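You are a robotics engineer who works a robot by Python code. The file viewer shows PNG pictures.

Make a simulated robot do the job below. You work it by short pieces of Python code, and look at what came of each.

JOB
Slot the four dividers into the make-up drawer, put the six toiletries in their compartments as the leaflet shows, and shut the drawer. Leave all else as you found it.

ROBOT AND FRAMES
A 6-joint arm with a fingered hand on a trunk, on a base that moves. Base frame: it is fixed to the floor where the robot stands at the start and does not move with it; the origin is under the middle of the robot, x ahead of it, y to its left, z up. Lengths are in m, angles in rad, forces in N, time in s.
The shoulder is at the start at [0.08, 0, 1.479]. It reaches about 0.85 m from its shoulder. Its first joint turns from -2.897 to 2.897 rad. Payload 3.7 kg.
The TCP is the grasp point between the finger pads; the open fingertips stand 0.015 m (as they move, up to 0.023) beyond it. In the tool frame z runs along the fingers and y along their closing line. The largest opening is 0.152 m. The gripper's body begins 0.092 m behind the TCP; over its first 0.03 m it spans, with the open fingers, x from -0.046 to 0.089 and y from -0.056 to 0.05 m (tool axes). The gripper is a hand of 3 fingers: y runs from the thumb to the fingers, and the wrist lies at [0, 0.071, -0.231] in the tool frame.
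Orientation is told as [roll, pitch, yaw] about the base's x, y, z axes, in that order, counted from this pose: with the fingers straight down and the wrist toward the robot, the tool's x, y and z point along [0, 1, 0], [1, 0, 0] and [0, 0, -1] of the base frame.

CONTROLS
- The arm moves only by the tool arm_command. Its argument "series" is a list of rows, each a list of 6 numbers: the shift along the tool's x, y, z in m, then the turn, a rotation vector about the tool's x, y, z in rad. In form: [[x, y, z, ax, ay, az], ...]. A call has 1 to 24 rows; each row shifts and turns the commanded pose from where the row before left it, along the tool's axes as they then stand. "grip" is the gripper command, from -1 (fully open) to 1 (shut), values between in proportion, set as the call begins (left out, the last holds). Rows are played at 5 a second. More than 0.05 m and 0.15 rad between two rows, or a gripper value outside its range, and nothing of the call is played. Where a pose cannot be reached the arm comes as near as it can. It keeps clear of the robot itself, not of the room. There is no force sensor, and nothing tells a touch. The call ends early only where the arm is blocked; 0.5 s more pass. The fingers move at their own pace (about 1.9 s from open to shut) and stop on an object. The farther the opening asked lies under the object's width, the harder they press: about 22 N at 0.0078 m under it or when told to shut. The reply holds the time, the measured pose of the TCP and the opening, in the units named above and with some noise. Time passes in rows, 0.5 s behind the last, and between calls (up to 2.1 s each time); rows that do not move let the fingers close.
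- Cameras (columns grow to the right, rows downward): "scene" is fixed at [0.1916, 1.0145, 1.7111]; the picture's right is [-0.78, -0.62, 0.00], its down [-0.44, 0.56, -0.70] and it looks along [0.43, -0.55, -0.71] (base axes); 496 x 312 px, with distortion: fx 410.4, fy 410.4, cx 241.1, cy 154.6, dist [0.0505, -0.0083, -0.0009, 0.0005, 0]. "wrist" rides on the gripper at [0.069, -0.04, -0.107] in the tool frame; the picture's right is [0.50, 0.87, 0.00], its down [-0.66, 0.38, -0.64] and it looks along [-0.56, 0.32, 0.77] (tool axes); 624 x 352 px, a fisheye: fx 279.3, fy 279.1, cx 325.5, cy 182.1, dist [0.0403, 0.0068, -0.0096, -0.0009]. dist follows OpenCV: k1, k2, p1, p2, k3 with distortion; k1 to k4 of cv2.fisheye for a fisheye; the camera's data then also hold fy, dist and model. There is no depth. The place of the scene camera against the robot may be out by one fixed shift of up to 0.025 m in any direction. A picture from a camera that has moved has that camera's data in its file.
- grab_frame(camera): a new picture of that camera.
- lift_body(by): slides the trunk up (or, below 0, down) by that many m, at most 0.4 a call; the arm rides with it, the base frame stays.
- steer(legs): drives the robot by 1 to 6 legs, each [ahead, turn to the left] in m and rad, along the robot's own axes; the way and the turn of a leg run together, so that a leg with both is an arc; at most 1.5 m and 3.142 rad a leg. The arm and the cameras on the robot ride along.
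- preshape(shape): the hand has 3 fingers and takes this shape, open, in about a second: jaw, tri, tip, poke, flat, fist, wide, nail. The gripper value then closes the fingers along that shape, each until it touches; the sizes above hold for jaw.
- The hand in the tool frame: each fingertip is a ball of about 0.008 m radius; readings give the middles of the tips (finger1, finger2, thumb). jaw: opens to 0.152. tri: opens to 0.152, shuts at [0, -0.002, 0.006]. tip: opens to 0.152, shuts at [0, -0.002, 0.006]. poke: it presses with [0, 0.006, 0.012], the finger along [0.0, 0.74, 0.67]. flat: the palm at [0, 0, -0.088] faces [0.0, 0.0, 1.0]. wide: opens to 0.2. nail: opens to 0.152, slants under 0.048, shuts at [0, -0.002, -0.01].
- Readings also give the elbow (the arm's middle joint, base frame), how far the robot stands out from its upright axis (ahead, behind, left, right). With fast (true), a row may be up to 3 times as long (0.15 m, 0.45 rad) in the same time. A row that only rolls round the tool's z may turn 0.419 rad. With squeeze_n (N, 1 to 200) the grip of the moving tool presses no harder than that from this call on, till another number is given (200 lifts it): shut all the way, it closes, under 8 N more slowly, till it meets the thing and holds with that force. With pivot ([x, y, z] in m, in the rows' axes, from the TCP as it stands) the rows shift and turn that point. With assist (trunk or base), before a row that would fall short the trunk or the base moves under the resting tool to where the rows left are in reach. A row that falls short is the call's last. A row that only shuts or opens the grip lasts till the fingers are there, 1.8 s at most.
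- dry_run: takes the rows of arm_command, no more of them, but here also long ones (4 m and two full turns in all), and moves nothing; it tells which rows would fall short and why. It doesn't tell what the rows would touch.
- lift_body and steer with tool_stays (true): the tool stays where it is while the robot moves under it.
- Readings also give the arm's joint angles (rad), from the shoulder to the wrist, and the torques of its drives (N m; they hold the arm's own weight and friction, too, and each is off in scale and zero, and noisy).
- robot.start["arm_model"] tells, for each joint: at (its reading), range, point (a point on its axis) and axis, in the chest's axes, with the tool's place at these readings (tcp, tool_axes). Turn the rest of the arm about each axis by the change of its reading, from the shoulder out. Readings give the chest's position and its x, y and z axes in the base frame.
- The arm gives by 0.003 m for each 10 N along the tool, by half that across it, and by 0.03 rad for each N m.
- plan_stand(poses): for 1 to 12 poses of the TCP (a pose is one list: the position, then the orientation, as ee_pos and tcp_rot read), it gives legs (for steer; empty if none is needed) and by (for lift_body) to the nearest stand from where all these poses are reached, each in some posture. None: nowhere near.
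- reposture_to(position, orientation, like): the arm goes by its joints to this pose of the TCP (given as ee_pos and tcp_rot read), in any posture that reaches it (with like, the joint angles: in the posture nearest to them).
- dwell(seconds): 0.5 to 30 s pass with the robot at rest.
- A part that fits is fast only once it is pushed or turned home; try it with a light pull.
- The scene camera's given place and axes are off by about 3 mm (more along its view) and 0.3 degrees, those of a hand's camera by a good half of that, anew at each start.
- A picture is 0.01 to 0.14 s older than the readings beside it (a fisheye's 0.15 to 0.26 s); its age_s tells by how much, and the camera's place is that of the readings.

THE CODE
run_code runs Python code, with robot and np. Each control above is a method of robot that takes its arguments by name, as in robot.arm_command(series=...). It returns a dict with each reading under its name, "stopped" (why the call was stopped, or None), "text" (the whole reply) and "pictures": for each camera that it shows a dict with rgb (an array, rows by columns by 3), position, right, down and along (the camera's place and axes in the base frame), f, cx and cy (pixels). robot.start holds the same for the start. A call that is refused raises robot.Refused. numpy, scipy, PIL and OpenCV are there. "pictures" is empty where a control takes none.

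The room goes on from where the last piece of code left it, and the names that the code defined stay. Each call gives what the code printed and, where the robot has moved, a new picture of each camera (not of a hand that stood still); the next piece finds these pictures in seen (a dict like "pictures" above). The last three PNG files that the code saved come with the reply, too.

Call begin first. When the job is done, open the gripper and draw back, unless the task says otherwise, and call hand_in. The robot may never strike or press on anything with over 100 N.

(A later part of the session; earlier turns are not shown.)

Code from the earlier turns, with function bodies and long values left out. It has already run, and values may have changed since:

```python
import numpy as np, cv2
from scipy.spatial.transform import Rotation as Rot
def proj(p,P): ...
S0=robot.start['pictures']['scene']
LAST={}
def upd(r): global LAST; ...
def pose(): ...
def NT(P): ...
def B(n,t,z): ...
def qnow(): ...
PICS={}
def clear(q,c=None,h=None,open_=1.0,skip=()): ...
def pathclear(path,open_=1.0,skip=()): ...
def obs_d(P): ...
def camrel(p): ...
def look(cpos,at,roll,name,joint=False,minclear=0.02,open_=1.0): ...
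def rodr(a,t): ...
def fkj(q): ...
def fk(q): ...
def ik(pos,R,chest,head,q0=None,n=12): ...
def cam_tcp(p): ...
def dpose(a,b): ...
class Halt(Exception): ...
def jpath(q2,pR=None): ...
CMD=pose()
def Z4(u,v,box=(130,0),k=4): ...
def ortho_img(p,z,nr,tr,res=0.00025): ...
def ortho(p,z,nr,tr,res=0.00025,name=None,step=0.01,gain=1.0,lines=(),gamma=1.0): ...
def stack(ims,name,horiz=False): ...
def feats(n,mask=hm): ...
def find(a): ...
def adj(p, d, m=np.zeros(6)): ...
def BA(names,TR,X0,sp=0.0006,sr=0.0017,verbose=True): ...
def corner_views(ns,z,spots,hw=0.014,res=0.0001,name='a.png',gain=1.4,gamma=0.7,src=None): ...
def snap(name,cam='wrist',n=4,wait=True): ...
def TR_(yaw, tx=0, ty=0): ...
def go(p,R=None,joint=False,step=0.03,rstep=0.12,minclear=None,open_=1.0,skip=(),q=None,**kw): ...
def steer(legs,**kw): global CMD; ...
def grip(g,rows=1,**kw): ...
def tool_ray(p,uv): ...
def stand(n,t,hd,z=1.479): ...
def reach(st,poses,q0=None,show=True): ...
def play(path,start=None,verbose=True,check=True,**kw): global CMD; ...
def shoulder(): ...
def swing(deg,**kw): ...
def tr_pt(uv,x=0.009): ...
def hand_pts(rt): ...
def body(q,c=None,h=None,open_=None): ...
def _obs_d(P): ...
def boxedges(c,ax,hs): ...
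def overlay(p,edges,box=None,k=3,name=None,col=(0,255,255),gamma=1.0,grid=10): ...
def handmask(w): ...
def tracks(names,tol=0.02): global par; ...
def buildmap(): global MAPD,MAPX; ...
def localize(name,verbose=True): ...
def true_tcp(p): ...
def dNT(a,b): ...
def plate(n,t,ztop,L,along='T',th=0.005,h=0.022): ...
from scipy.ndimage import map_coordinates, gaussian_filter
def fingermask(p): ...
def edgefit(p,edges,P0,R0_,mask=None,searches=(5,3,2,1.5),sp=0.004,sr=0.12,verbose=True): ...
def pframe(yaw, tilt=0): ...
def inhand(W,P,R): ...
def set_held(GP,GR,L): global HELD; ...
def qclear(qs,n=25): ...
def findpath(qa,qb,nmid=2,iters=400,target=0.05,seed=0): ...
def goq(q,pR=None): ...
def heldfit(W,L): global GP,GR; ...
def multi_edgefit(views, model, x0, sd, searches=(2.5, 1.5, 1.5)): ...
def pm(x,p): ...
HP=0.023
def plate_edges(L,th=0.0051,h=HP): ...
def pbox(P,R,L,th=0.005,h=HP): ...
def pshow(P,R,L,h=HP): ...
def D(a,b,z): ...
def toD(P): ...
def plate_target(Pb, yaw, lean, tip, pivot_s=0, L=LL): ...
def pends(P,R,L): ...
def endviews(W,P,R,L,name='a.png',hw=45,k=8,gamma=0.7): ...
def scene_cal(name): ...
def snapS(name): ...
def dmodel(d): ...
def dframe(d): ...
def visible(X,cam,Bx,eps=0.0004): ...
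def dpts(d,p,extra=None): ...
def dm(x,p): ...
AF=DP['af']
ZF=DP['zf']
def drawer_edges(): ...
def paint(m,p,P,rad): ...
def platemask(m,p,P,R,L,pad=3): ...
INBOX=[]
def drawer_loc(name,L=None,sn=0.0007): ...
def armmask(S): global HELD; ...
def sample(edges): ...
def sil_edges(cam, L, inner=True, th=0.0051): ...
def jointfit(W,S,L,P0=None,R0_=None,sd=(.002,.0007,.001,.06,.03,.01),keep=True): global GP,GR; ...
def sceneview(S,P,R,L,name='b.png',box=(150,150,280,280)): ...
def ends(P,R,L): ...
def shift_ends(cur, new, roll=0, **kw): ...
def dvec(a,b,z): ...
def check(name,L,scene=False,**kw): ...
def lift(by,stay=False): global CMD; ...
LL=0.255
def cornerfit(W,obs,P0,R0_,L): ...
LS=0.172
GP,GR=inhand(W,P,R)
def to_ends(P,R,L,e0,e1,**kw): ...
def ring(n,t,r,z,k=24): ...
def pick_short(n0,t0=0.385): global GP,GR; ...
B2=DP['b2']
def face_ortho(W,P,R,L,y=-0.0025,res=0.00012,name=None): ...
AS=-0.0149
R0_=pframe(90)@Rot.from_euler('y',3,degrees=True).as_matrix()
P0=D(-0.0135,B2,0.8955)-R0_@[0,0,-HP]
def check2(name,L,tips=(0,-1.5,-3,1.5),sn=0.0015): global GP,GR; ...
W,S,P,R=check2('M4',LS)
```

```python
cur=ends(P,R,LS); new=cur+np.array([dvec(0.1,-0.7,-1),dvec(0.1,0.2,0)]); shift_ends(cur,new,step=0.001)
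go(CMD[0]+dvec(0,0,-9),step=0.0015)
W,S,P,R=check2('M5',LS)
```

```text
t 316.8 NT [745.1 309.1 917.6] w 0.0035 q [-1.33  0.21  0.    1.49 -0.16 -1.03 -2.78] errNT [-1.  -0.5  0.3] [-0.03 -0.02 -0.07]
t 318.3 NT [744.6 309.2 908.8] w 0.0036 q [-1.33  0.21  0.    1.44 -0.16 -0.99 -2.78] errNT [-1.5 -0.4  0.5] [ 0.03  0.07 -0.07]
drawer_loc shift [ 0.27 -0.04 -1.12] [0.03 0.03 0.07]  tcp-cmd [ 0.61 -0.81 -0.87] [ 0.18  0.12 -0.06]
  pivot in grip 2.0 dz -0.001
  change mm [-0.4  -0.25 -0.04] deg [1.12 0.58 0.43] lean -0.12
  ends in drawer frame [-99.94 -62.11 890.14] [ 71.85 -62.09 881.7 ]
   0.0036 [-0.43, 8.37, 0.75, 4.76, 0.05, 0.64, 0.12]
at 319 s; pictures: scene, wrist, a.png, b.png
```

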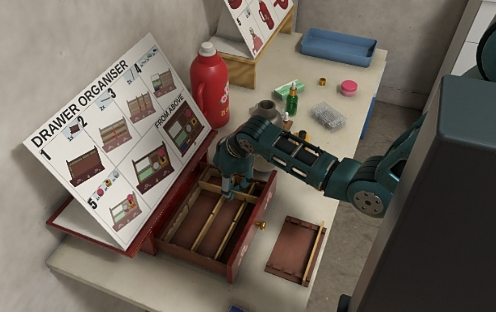

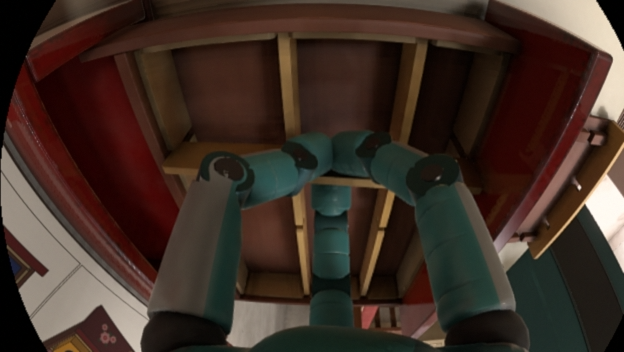

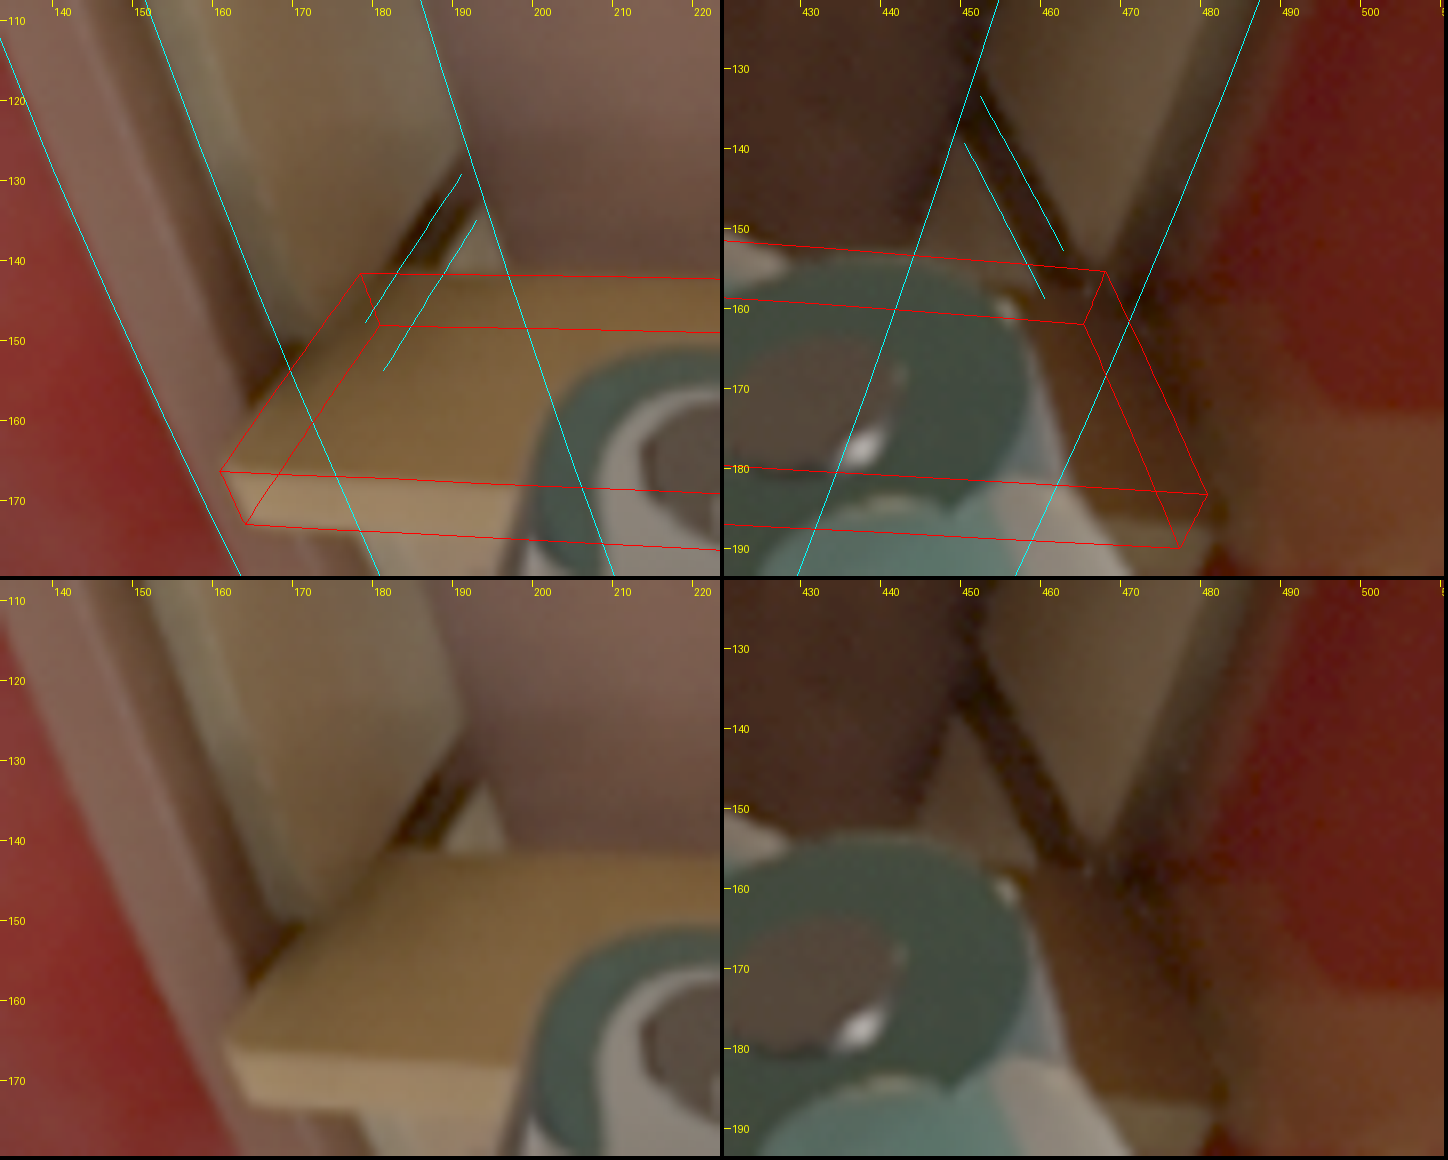

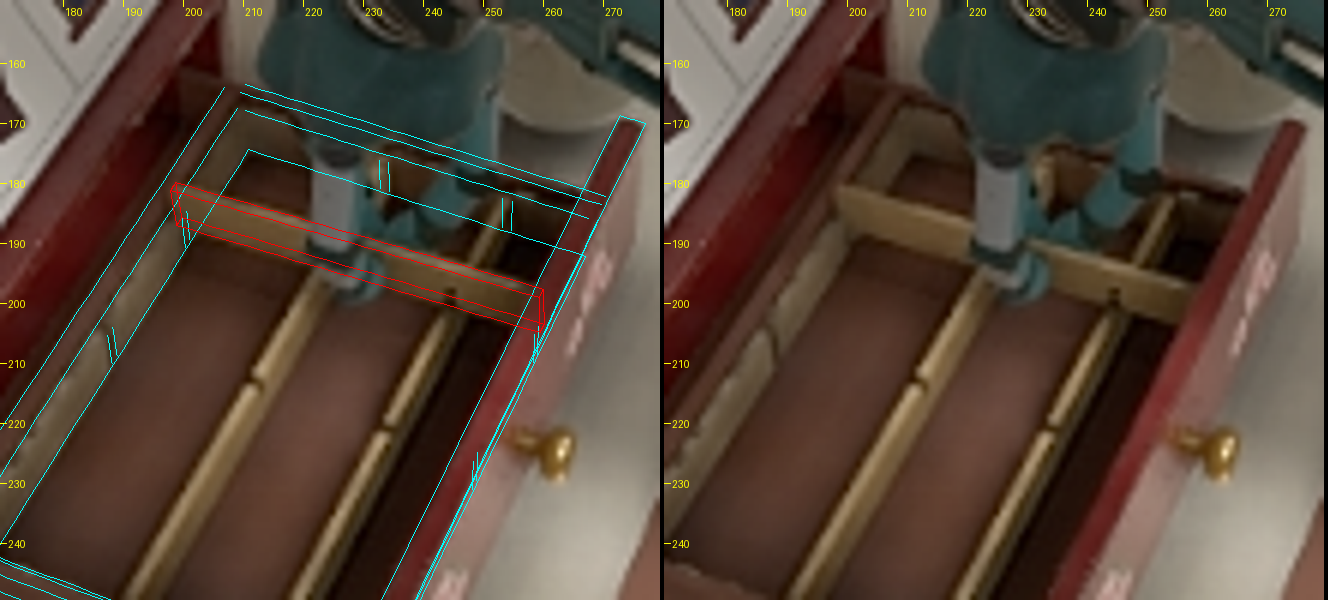

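```python
cur=ends(P,R,LS); new=cur+np.array([dvec(0.4,-1.1,0),dvec(0.4,-0.3,0)]); shift_ends(cur,new,step=0.0005)
print(LAST['joint torques'])
cur=new; new=cur+np.array([dvec(0,0,-3),dvec(0,0,0)]); shift_ends(cur,new,step=0.0005)
W,S,P,R=check2('M6',LS)
```

```text
t 319.5 NT [744.5 309.4 908.9] w 0.0036 q [-1.33  0.21  0.    1.45 -0.15 -0.99 -2.79] errNT [-2.   0.5  0.6] [0.11 0.02 0.12]
[0.12, 8.95, 0.87, 5.08, 0.01, 0.53, 0.07]
t 320.4 NT [745.3 308.8 904.8] w 0.0036 q [-1.32  0.2   0.    1.45 -0.15 -0.97 -2.79] errNT [-0.8 -0.1 -1.8] [-0.08  0.21  0.12]
drawer_loc shift [ 0.47 -1.   -1.44] [-0.02  0.04  0.06]  tcp-cmd [ 0.65 -0.36 -1.39] [-0.08  0.3   0.15]
  pivot in grip 0.0 dz 0.001
  change mm [-0.21 -0.04  0.24] deg [-1.05 -0.29 -0.27] lean 1.18
  ends in drawer frame [-99.79 -63.11 887.68] [ 72.14 -62.5  882.58]
   0.0036 [-0.05, 9.02, 0.73, 5.47, -0.15, 0.56, 0.06]
at 321 s; pictures: scene, wrist, a.png, b.png
```

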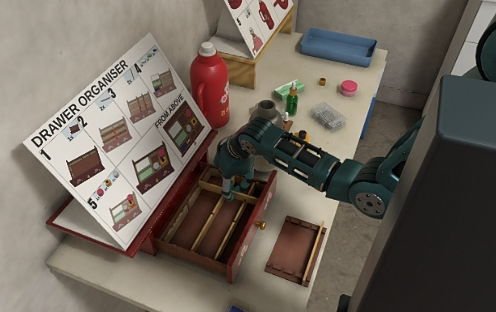

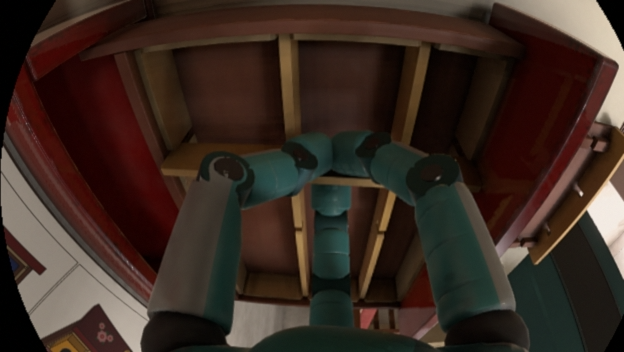

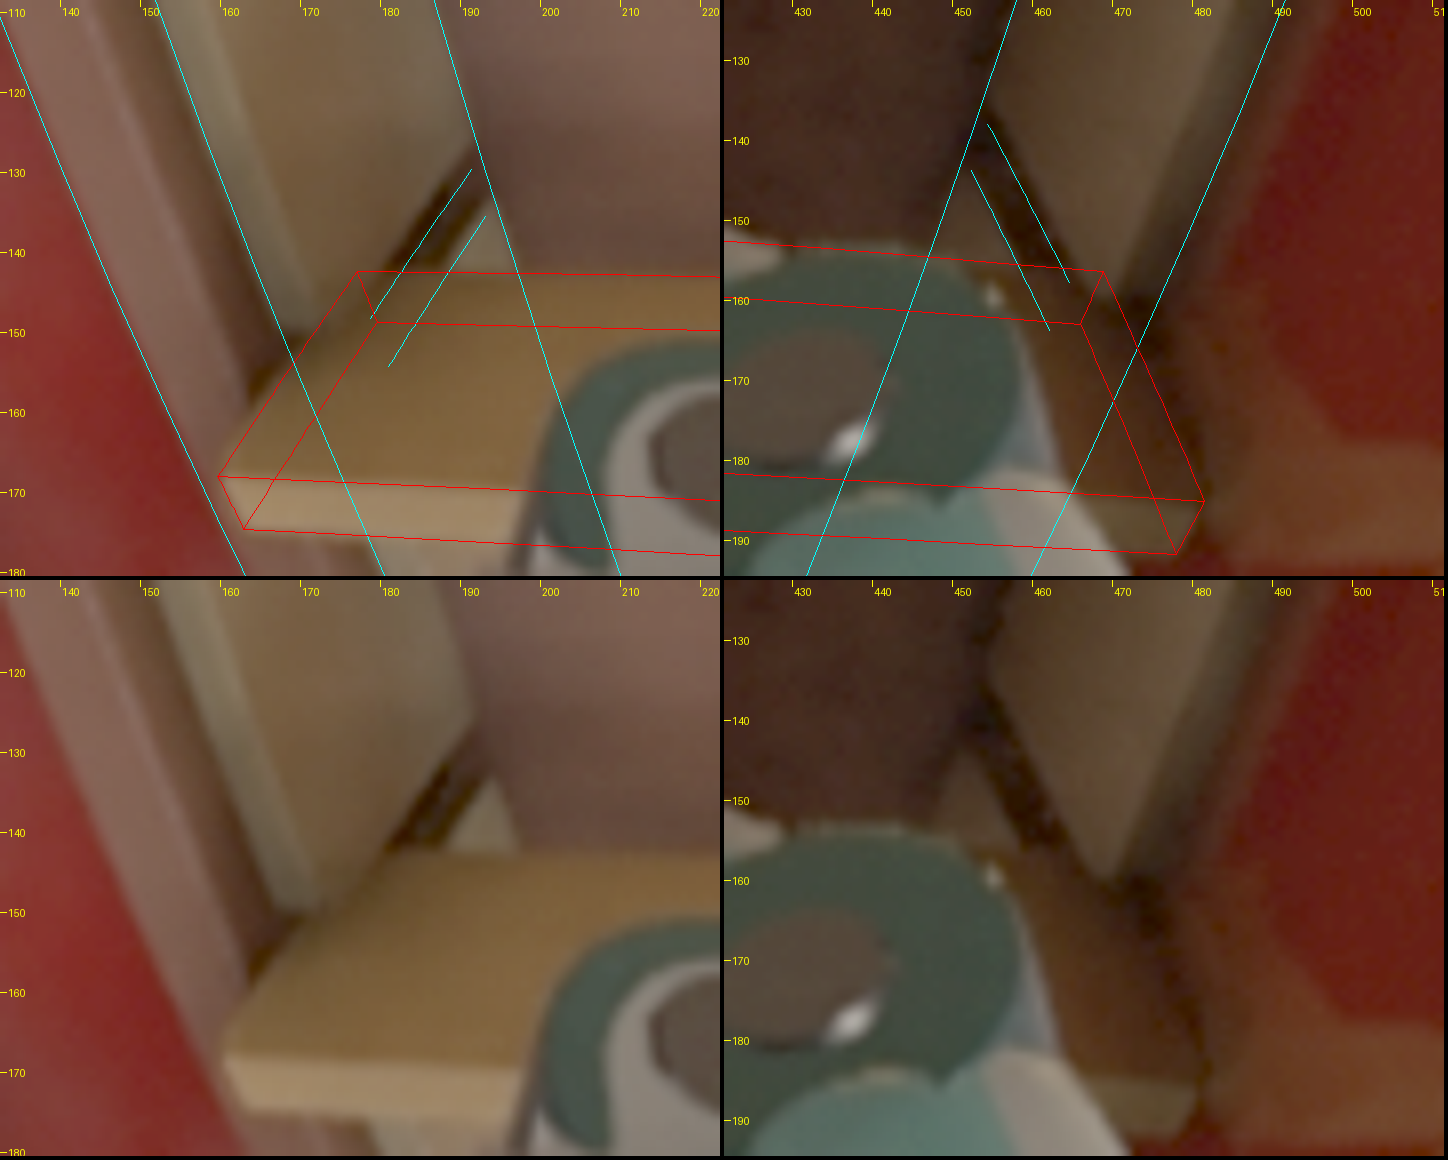

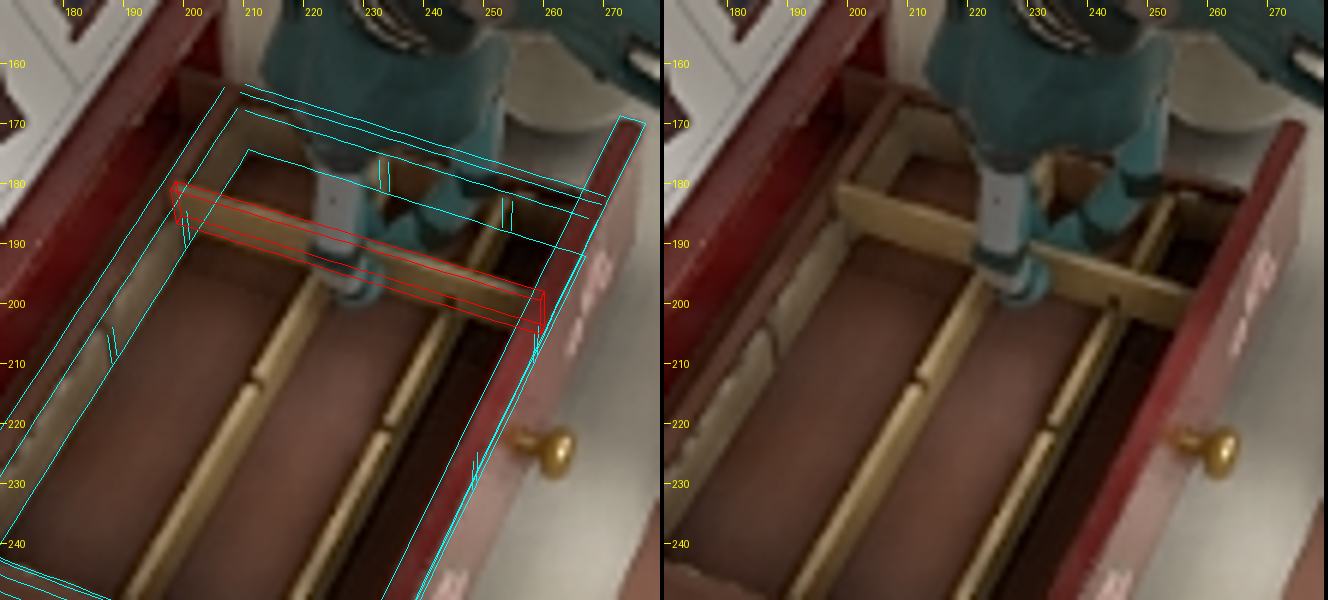

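```python
cur=ends(P,R,LS); new=cur+np.array([dvec(0,0,-9),dvec(0,0,-4.5)]); shift_ends(cur,new,step=0.001)
print(LAST['joint torques'],clear(qnow(),skip=('drawer','front','cab')))
go(CMD[0]+dvec(0,0,-4),step=0.001)
W,S,P,R=check2('M7',LS)
```

```text
t 322.7 NT [744.7 308.9 899.9] w 0.0036 q [-1.32  0.18  0.    1.44 -0.14 -0.92 -2.78] errNT [-0.9 -0.1  0.2] [ 0.11 -0.04  0.13]
[-0.32, 8.82, 0.9, 4.62, 0.07, 0.51, 0.15] ('flask', 0.005)
t 323.7 NT [745.2 308.8 896.3] w 0.0036 q [-1.32  0.18  0.    1.43 -0.14 -0.9  -2.78] errNT [-0.4 -0.2  0.6] [ 0.11 -0.04  0.13]
drawer_loc shift [ 0.59 -0.76  0.28] [-0.01 -0.02  0.04]  tcp-cmd [ 1.3  -0.19 -1.94] [0.16 0.07 0.19]
  pivot in grip -3.0 dz 0
  change mm [-0.05 -0.2   0.33] deg [ 0.9   0.25 -0.23] lean 0.03
  ends in drawer frame [-98.34 -62.59 870.39] [ 73.46 -62.41 878.78]
   0.0036 [0.05, 8.44, 0.81, 5.47, -0.13, 0.65, 0.05]
at 324 s; pictures: scene, wrist, a.png, b.png
```

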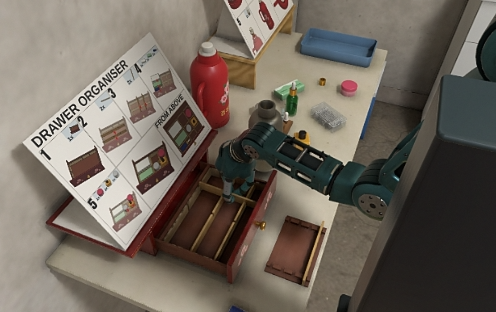

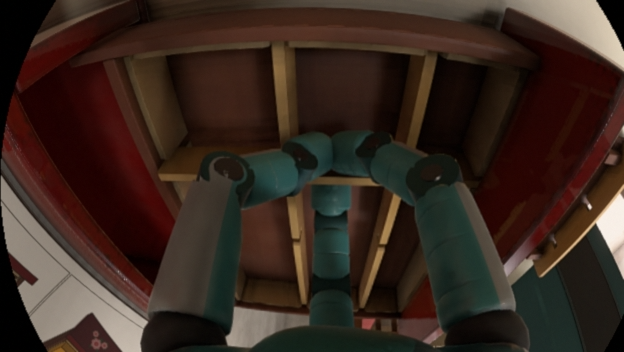

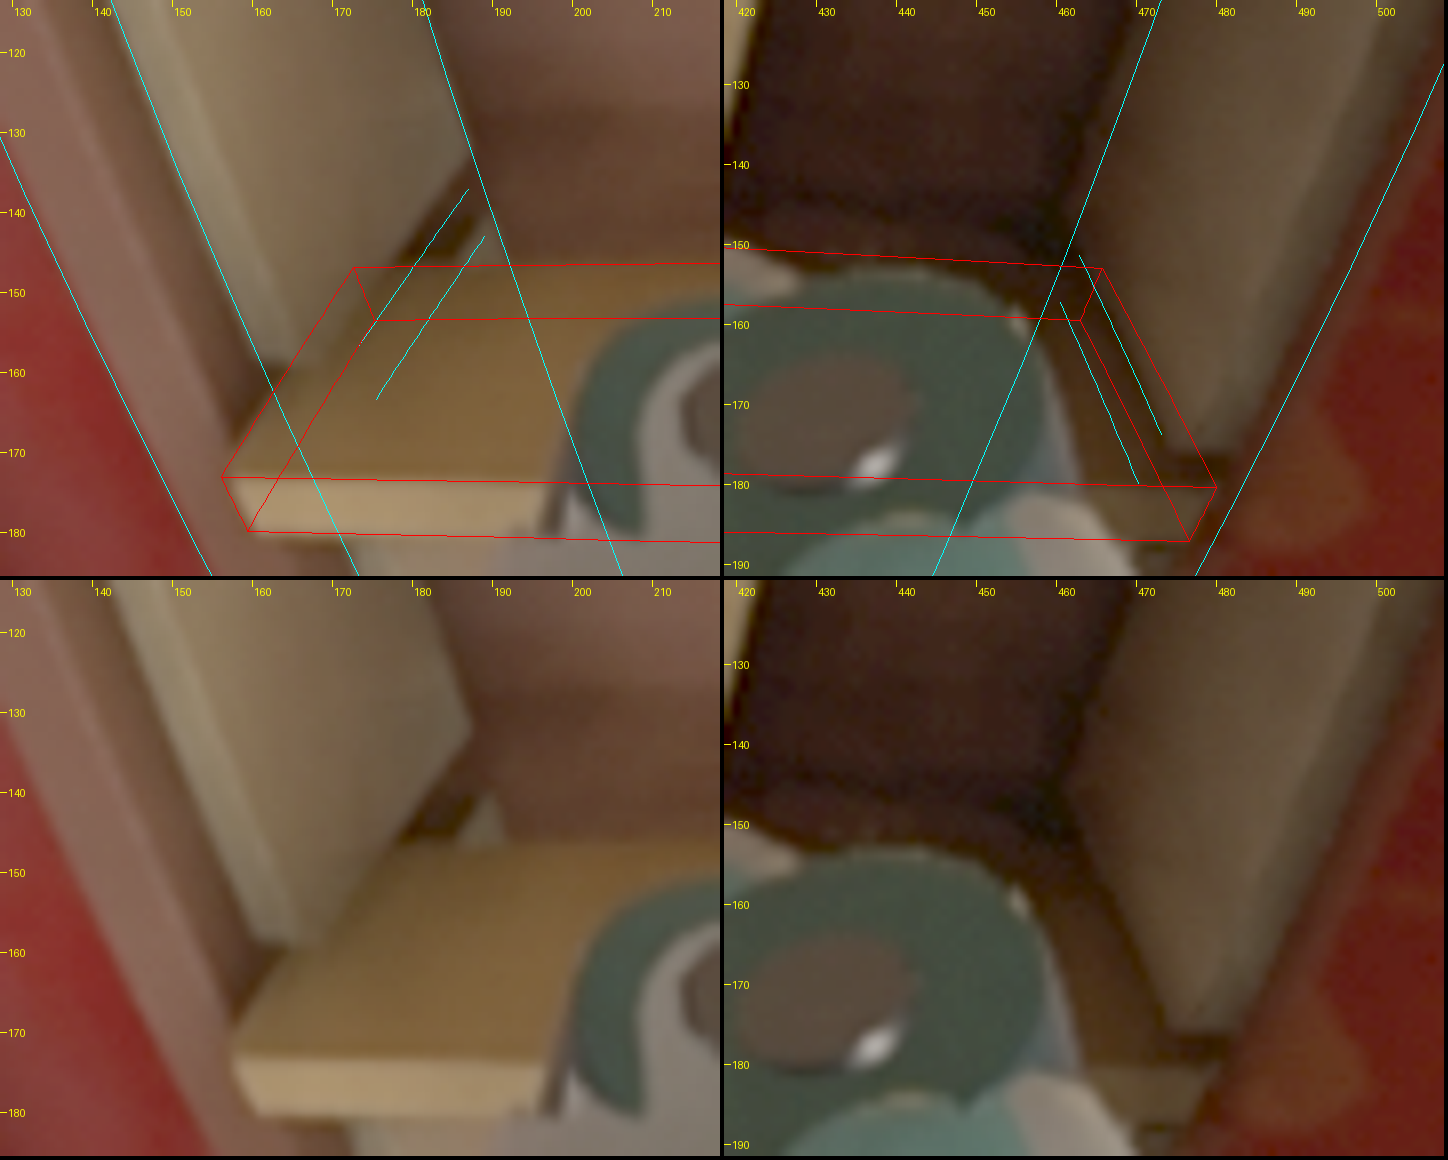

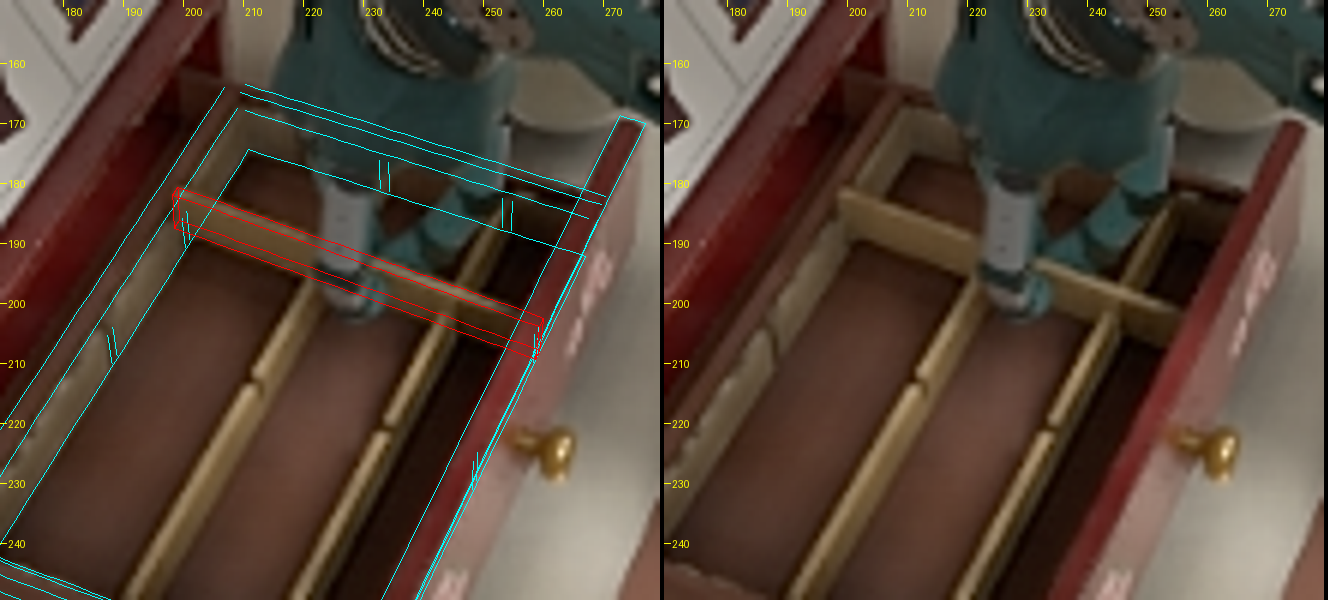

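```python
cur=ends(P,R,LS); new=cur+np.array([dvec(-0.8,0.2,0),dvec(-0.8,0.2,0)]); shift_ends(cur,new,step=0.001)
cur=new; new=cur+np.array([dvec(0,0,0),dvec(0,0,-6)]); shift_ends(cur,new,step=0.0007)
W,S,P,R=check2('M8',LS)
```

```text
t 324.7 NT [744.7 308.9 896.5] w 0.0036 q [-1.32  0.18  0.    1.43 -0.14 -0.9  -2.78] errNT [-0.1 -0.2  0.8] [ 0.11 -0.04  0.07]
t 325.9 NT [744.8 309.8 891.7] w 0.0036 q [-1.32  0.21  0.    1.39 -0.16 -0.92 -2.78] errNT [-0.6  0.7 -1.3] [-0.06 -0.24  0.12]
drawer_loc shift [ 1.27 -0.43 -0.25] [-0.03 -0.08  0.13]  tcp-cmd [ 0.46 -0.57 -1.64] [-0.06 -0.17  0.18]
  pivot in grip 0.5 dz 0
  change mm [-0.17  0.44 -0.55] deg [-0.33 -0.19  0.02] lean 0.59
  ends in drawer frame [-100.17  -62.53  870.25] [ 71.81 -62.29 872.43]
   0.0036 [-0.15, 8.76, 0.67, 5.25, -0.14, 0.51, 0.05]
at 326 s; pictures: scene, wrist, a.png, b.png
```

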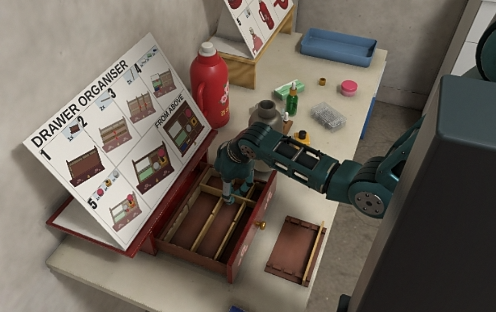

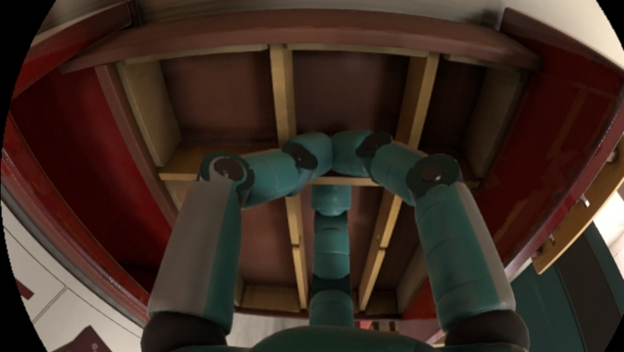

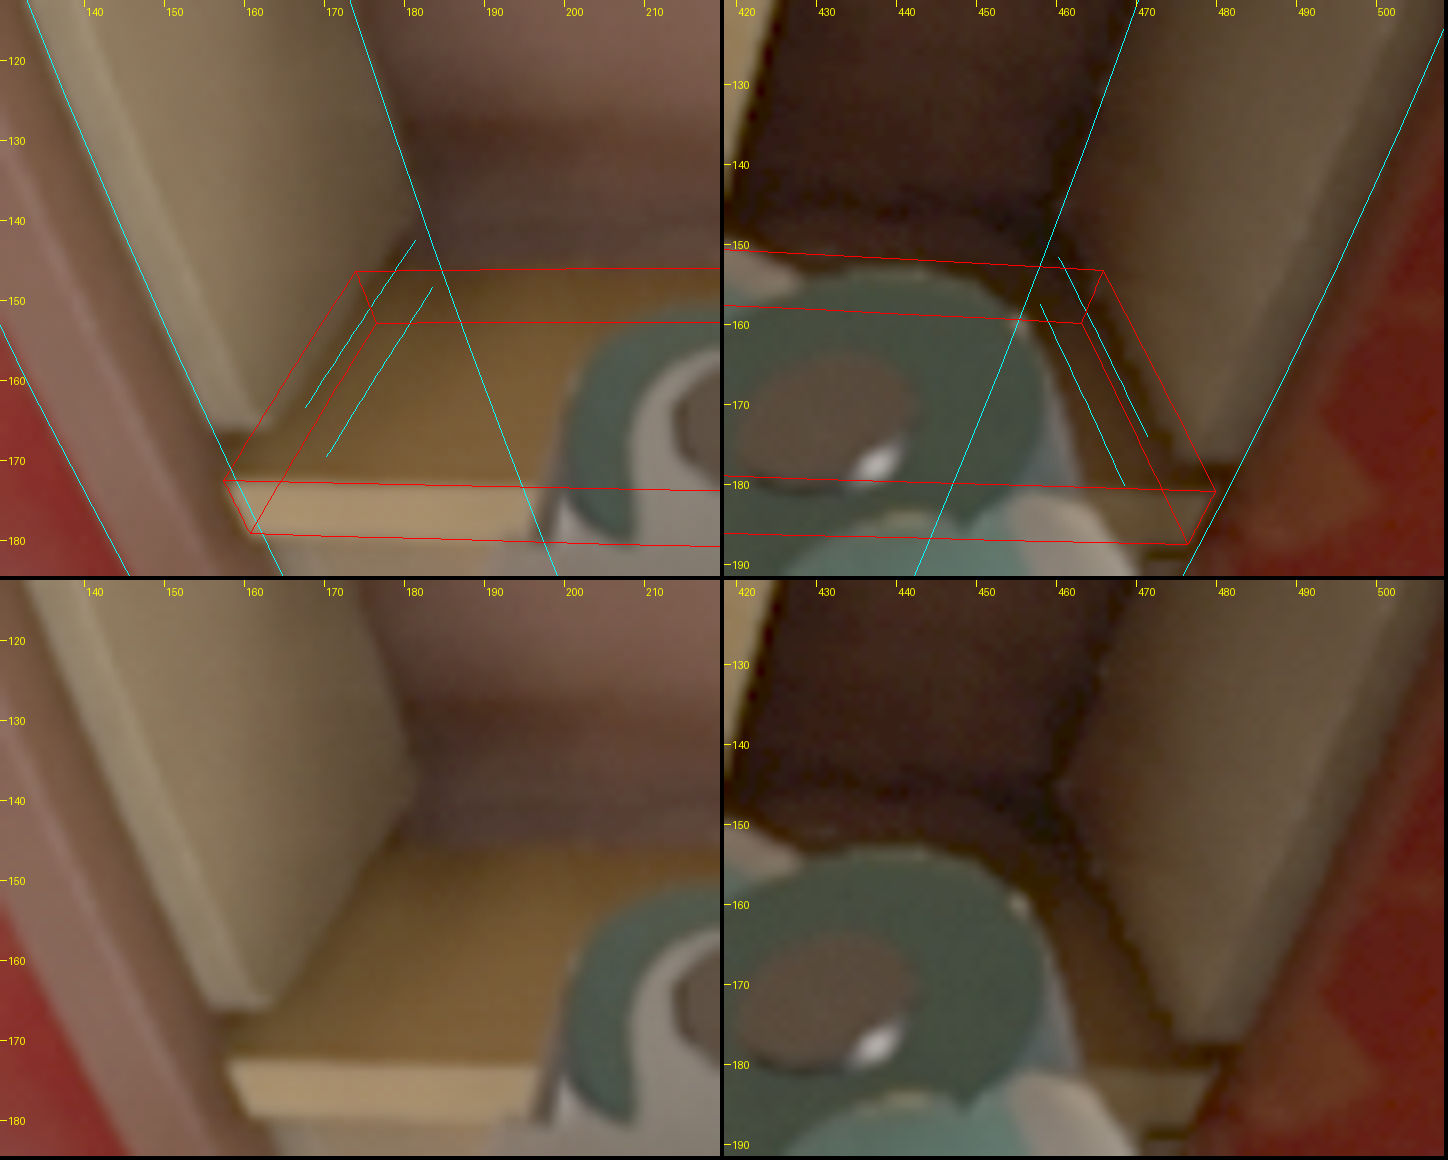

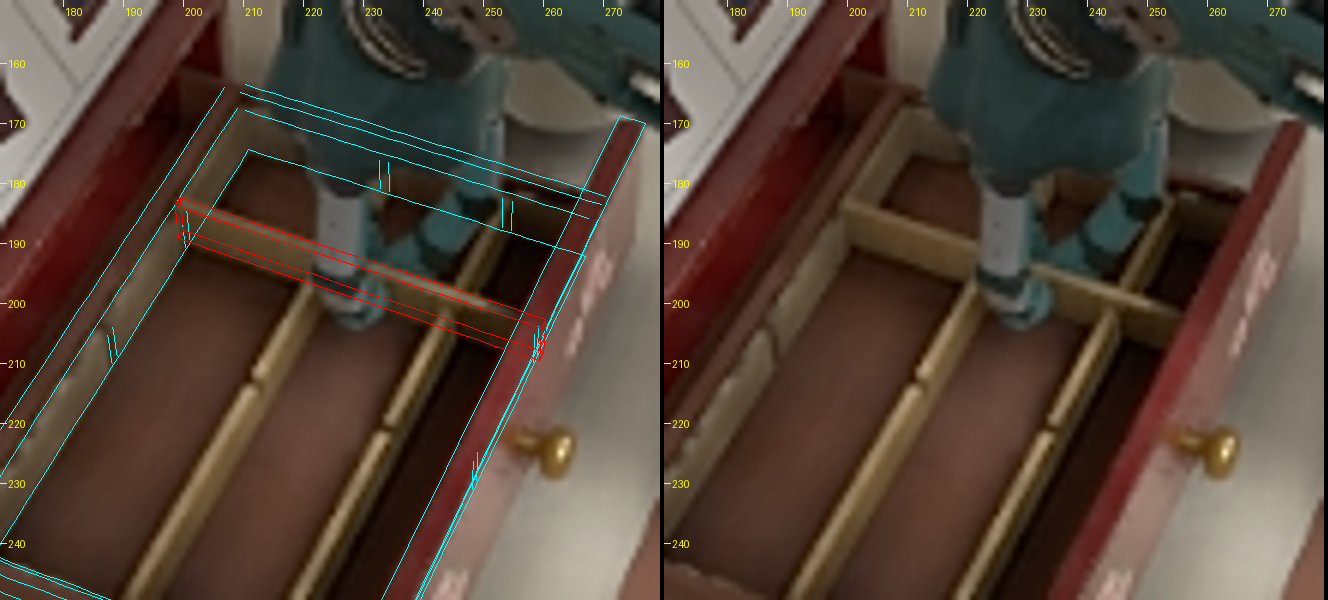

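```python
go(CMD[0]+dvec(0,0,-1.5),step=0.001)
grip(0.85,rows=1); HELD=None
go(CMD[0]+dvec(-2.5,0,0),step=0.002)
upd(robot.dwell(seconds=0.5))
go(CMD[0]+dvec(0,0,25),step=0.005)
go(B(0.74,0.35,0.975),TR_(145),step=0.015)
grip(0.75)
INBOX.append((-0.101,0.072,B2-0.0025,B2+0.0025,ZF,ZF+HP))
snap('M9'); W=drawer_loc('M9',sn=0.002)
def seated(W,extra=(),box=(100,0,580,240),name='a.png'):
    E=[e+((255,0,0),) for a in(0,AF) for e in pbox(D(a,0,ZF+HP),pframe(0),LL)]+[e+((255,0,0),) for b in extra for e in pbox(D(-0.0143,b,ZF+HP),pframe(90),LS)]
    stack([overlay(W,E,box,3.3,gamma=0.6),overlay(W,[],box,3.3,gamma=0.6)],name)
seated(W,[B2])
S=snapS('M9s'); stack([overlay(S,[],(150,90,330,290),4),overlay(S0,[],(150,90,330,290),4)],'b.png',True)
```

```text
t 326.8 NT [745.9 308.3 891.3] w 0.0036 q [-1.33  0.2   0.    1.39 -0.16 -0.92 -2.78] errNT [ 0.4 -0.8 -0.2] [-0.16 -0.32  0.01]
grip 0.85 w 0.012 [[0.0128, 0.0069, 0.007], [-0.0124, 0.0074, 0.0063], [-0.0002, -0.0127, 0.0045]] None
t 328.7 NT [740.4 309.2 890.7] w 0.0129 q [-1.32  0.19  0.    1.4  -0.16 -0.92 -2.78] errNT [-2.6  0.  -0.8] [ 0.02 -0.21  0.06]
t 330.7 NT [742.5 309.9 915.3] w 0.0126 q [-1.32  0.19  0.    1.5  -0.15 -1.01 -2.79] errNT [-0.5  0.8 -1.2] [-0.11 -0.21  0.01]
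t 332.2 NT [740.1 349.  974.4] w 0.0127 q [-1.5   0.21  0.    1.7  -0.36 -1.31 -2.6 ] errNT [ 0.  -0.9 -0.6] [ 0.12 -0.22  0.15]
grip 0.75 w 0.0199 [[0.0152, 0.009, 0.006], [-0.0148, 0.0089, 0.0062], [-0.0002, -0.0181, 0.0063]] None
drawer_loc shift [ 0.    1.05 -0.4 ] [0.05 0.04 0.11]  tcp-cmd [ 1.01  0.68 -2.03] [ 0.22 -0.08  0.24]
at 333 s; pictures: scene, wrist, a.png, b.png
```

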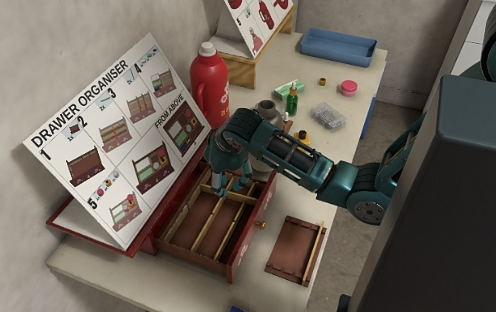

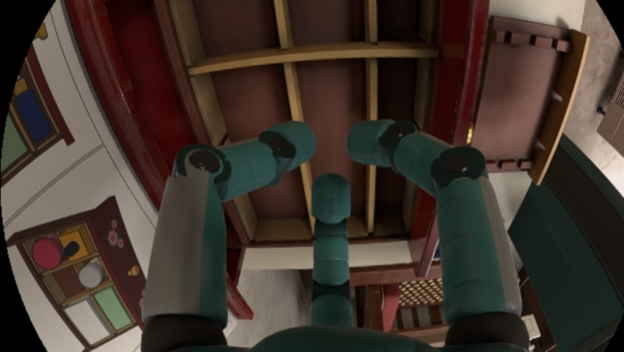

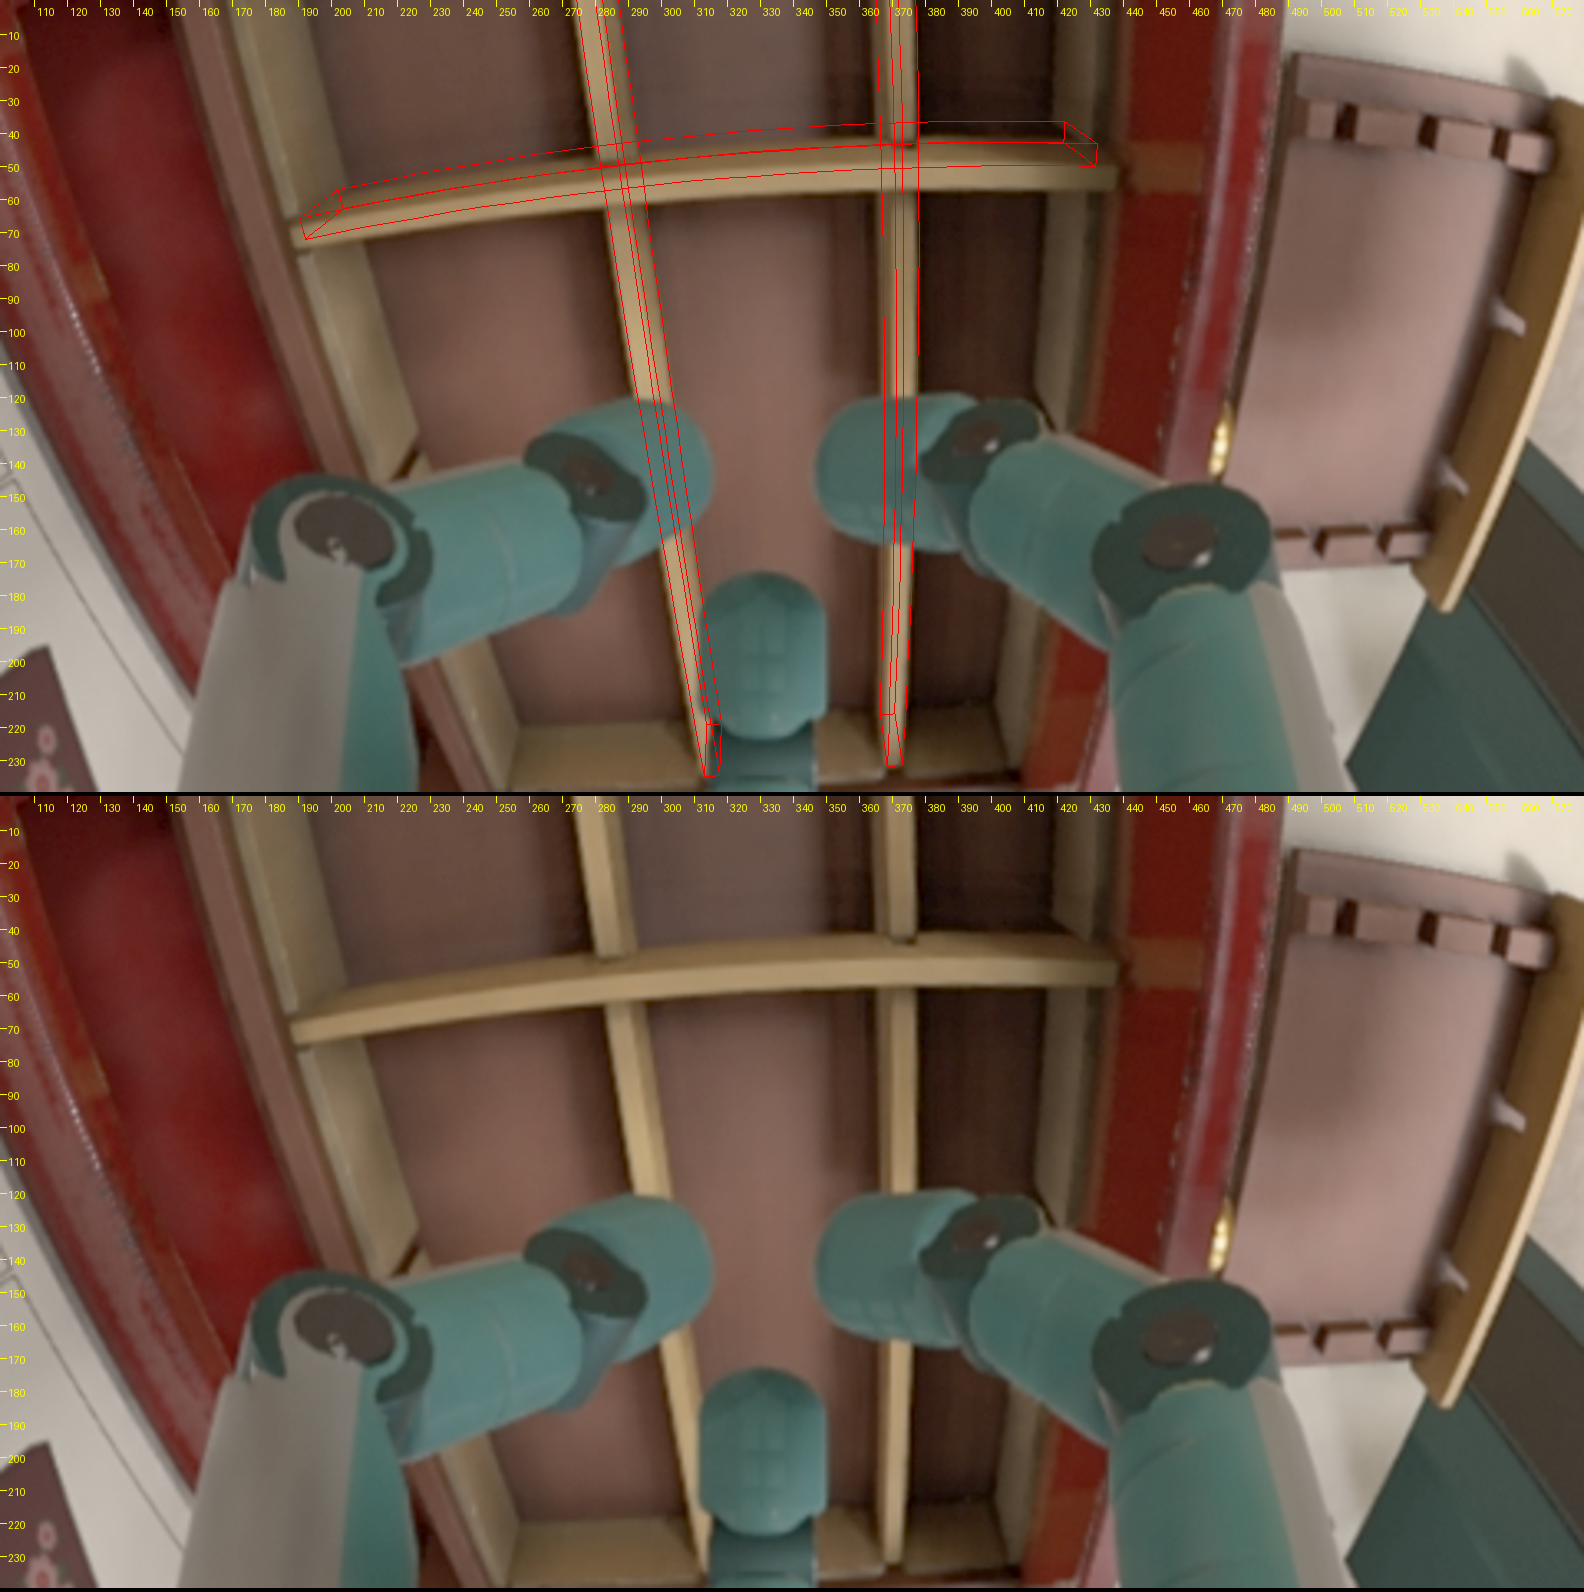

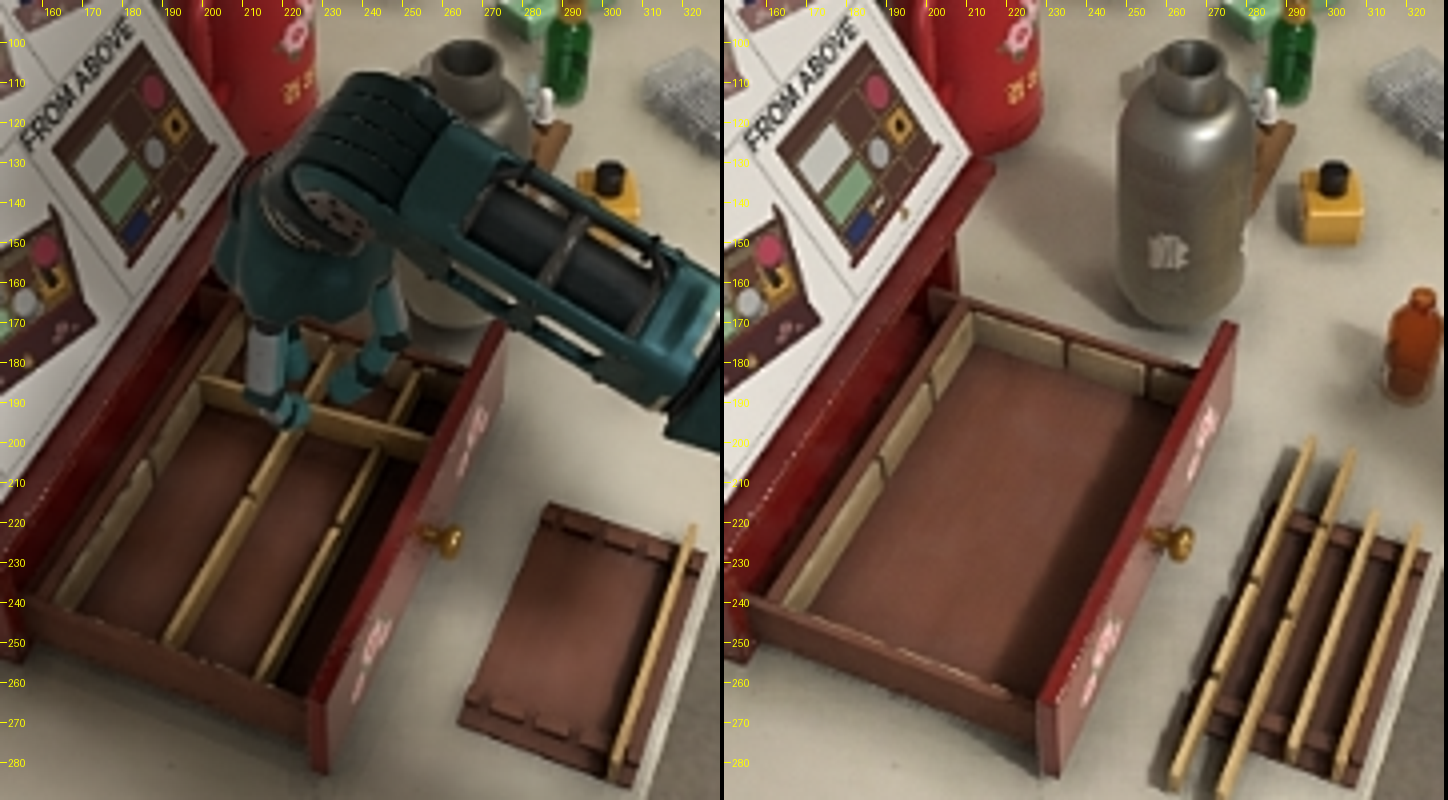

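```python
W=snap('N0'); W=drawer_loc('N0'); seated(W,[B2]); print(LAST['fingertips'], NT(pose()[0]), toD(pose()[0]))
from PIL import Image
Image.fromarray(W['rgb']).resize((1248,704),Image.LANCZOS).save('b.png')
```

```text
drawer_loc shift [-0.    1.16 -0.33] [0.04 0.04 0.1 ]  tcp-cmd [ 1.02  0.77 -2.07] [ 0.22 -0.07  0.22]
[[0.0152, 0.009, 0.006], [-0.0163, 0.0088, 0.0061], [-0.0002, -0.0181, 0.0063]] [0.7402 0.3486 0.9741] [-0.0275 -0.0278  0.9741]
at 334 s; pictures: scene, wrist, a.png, b.png
```

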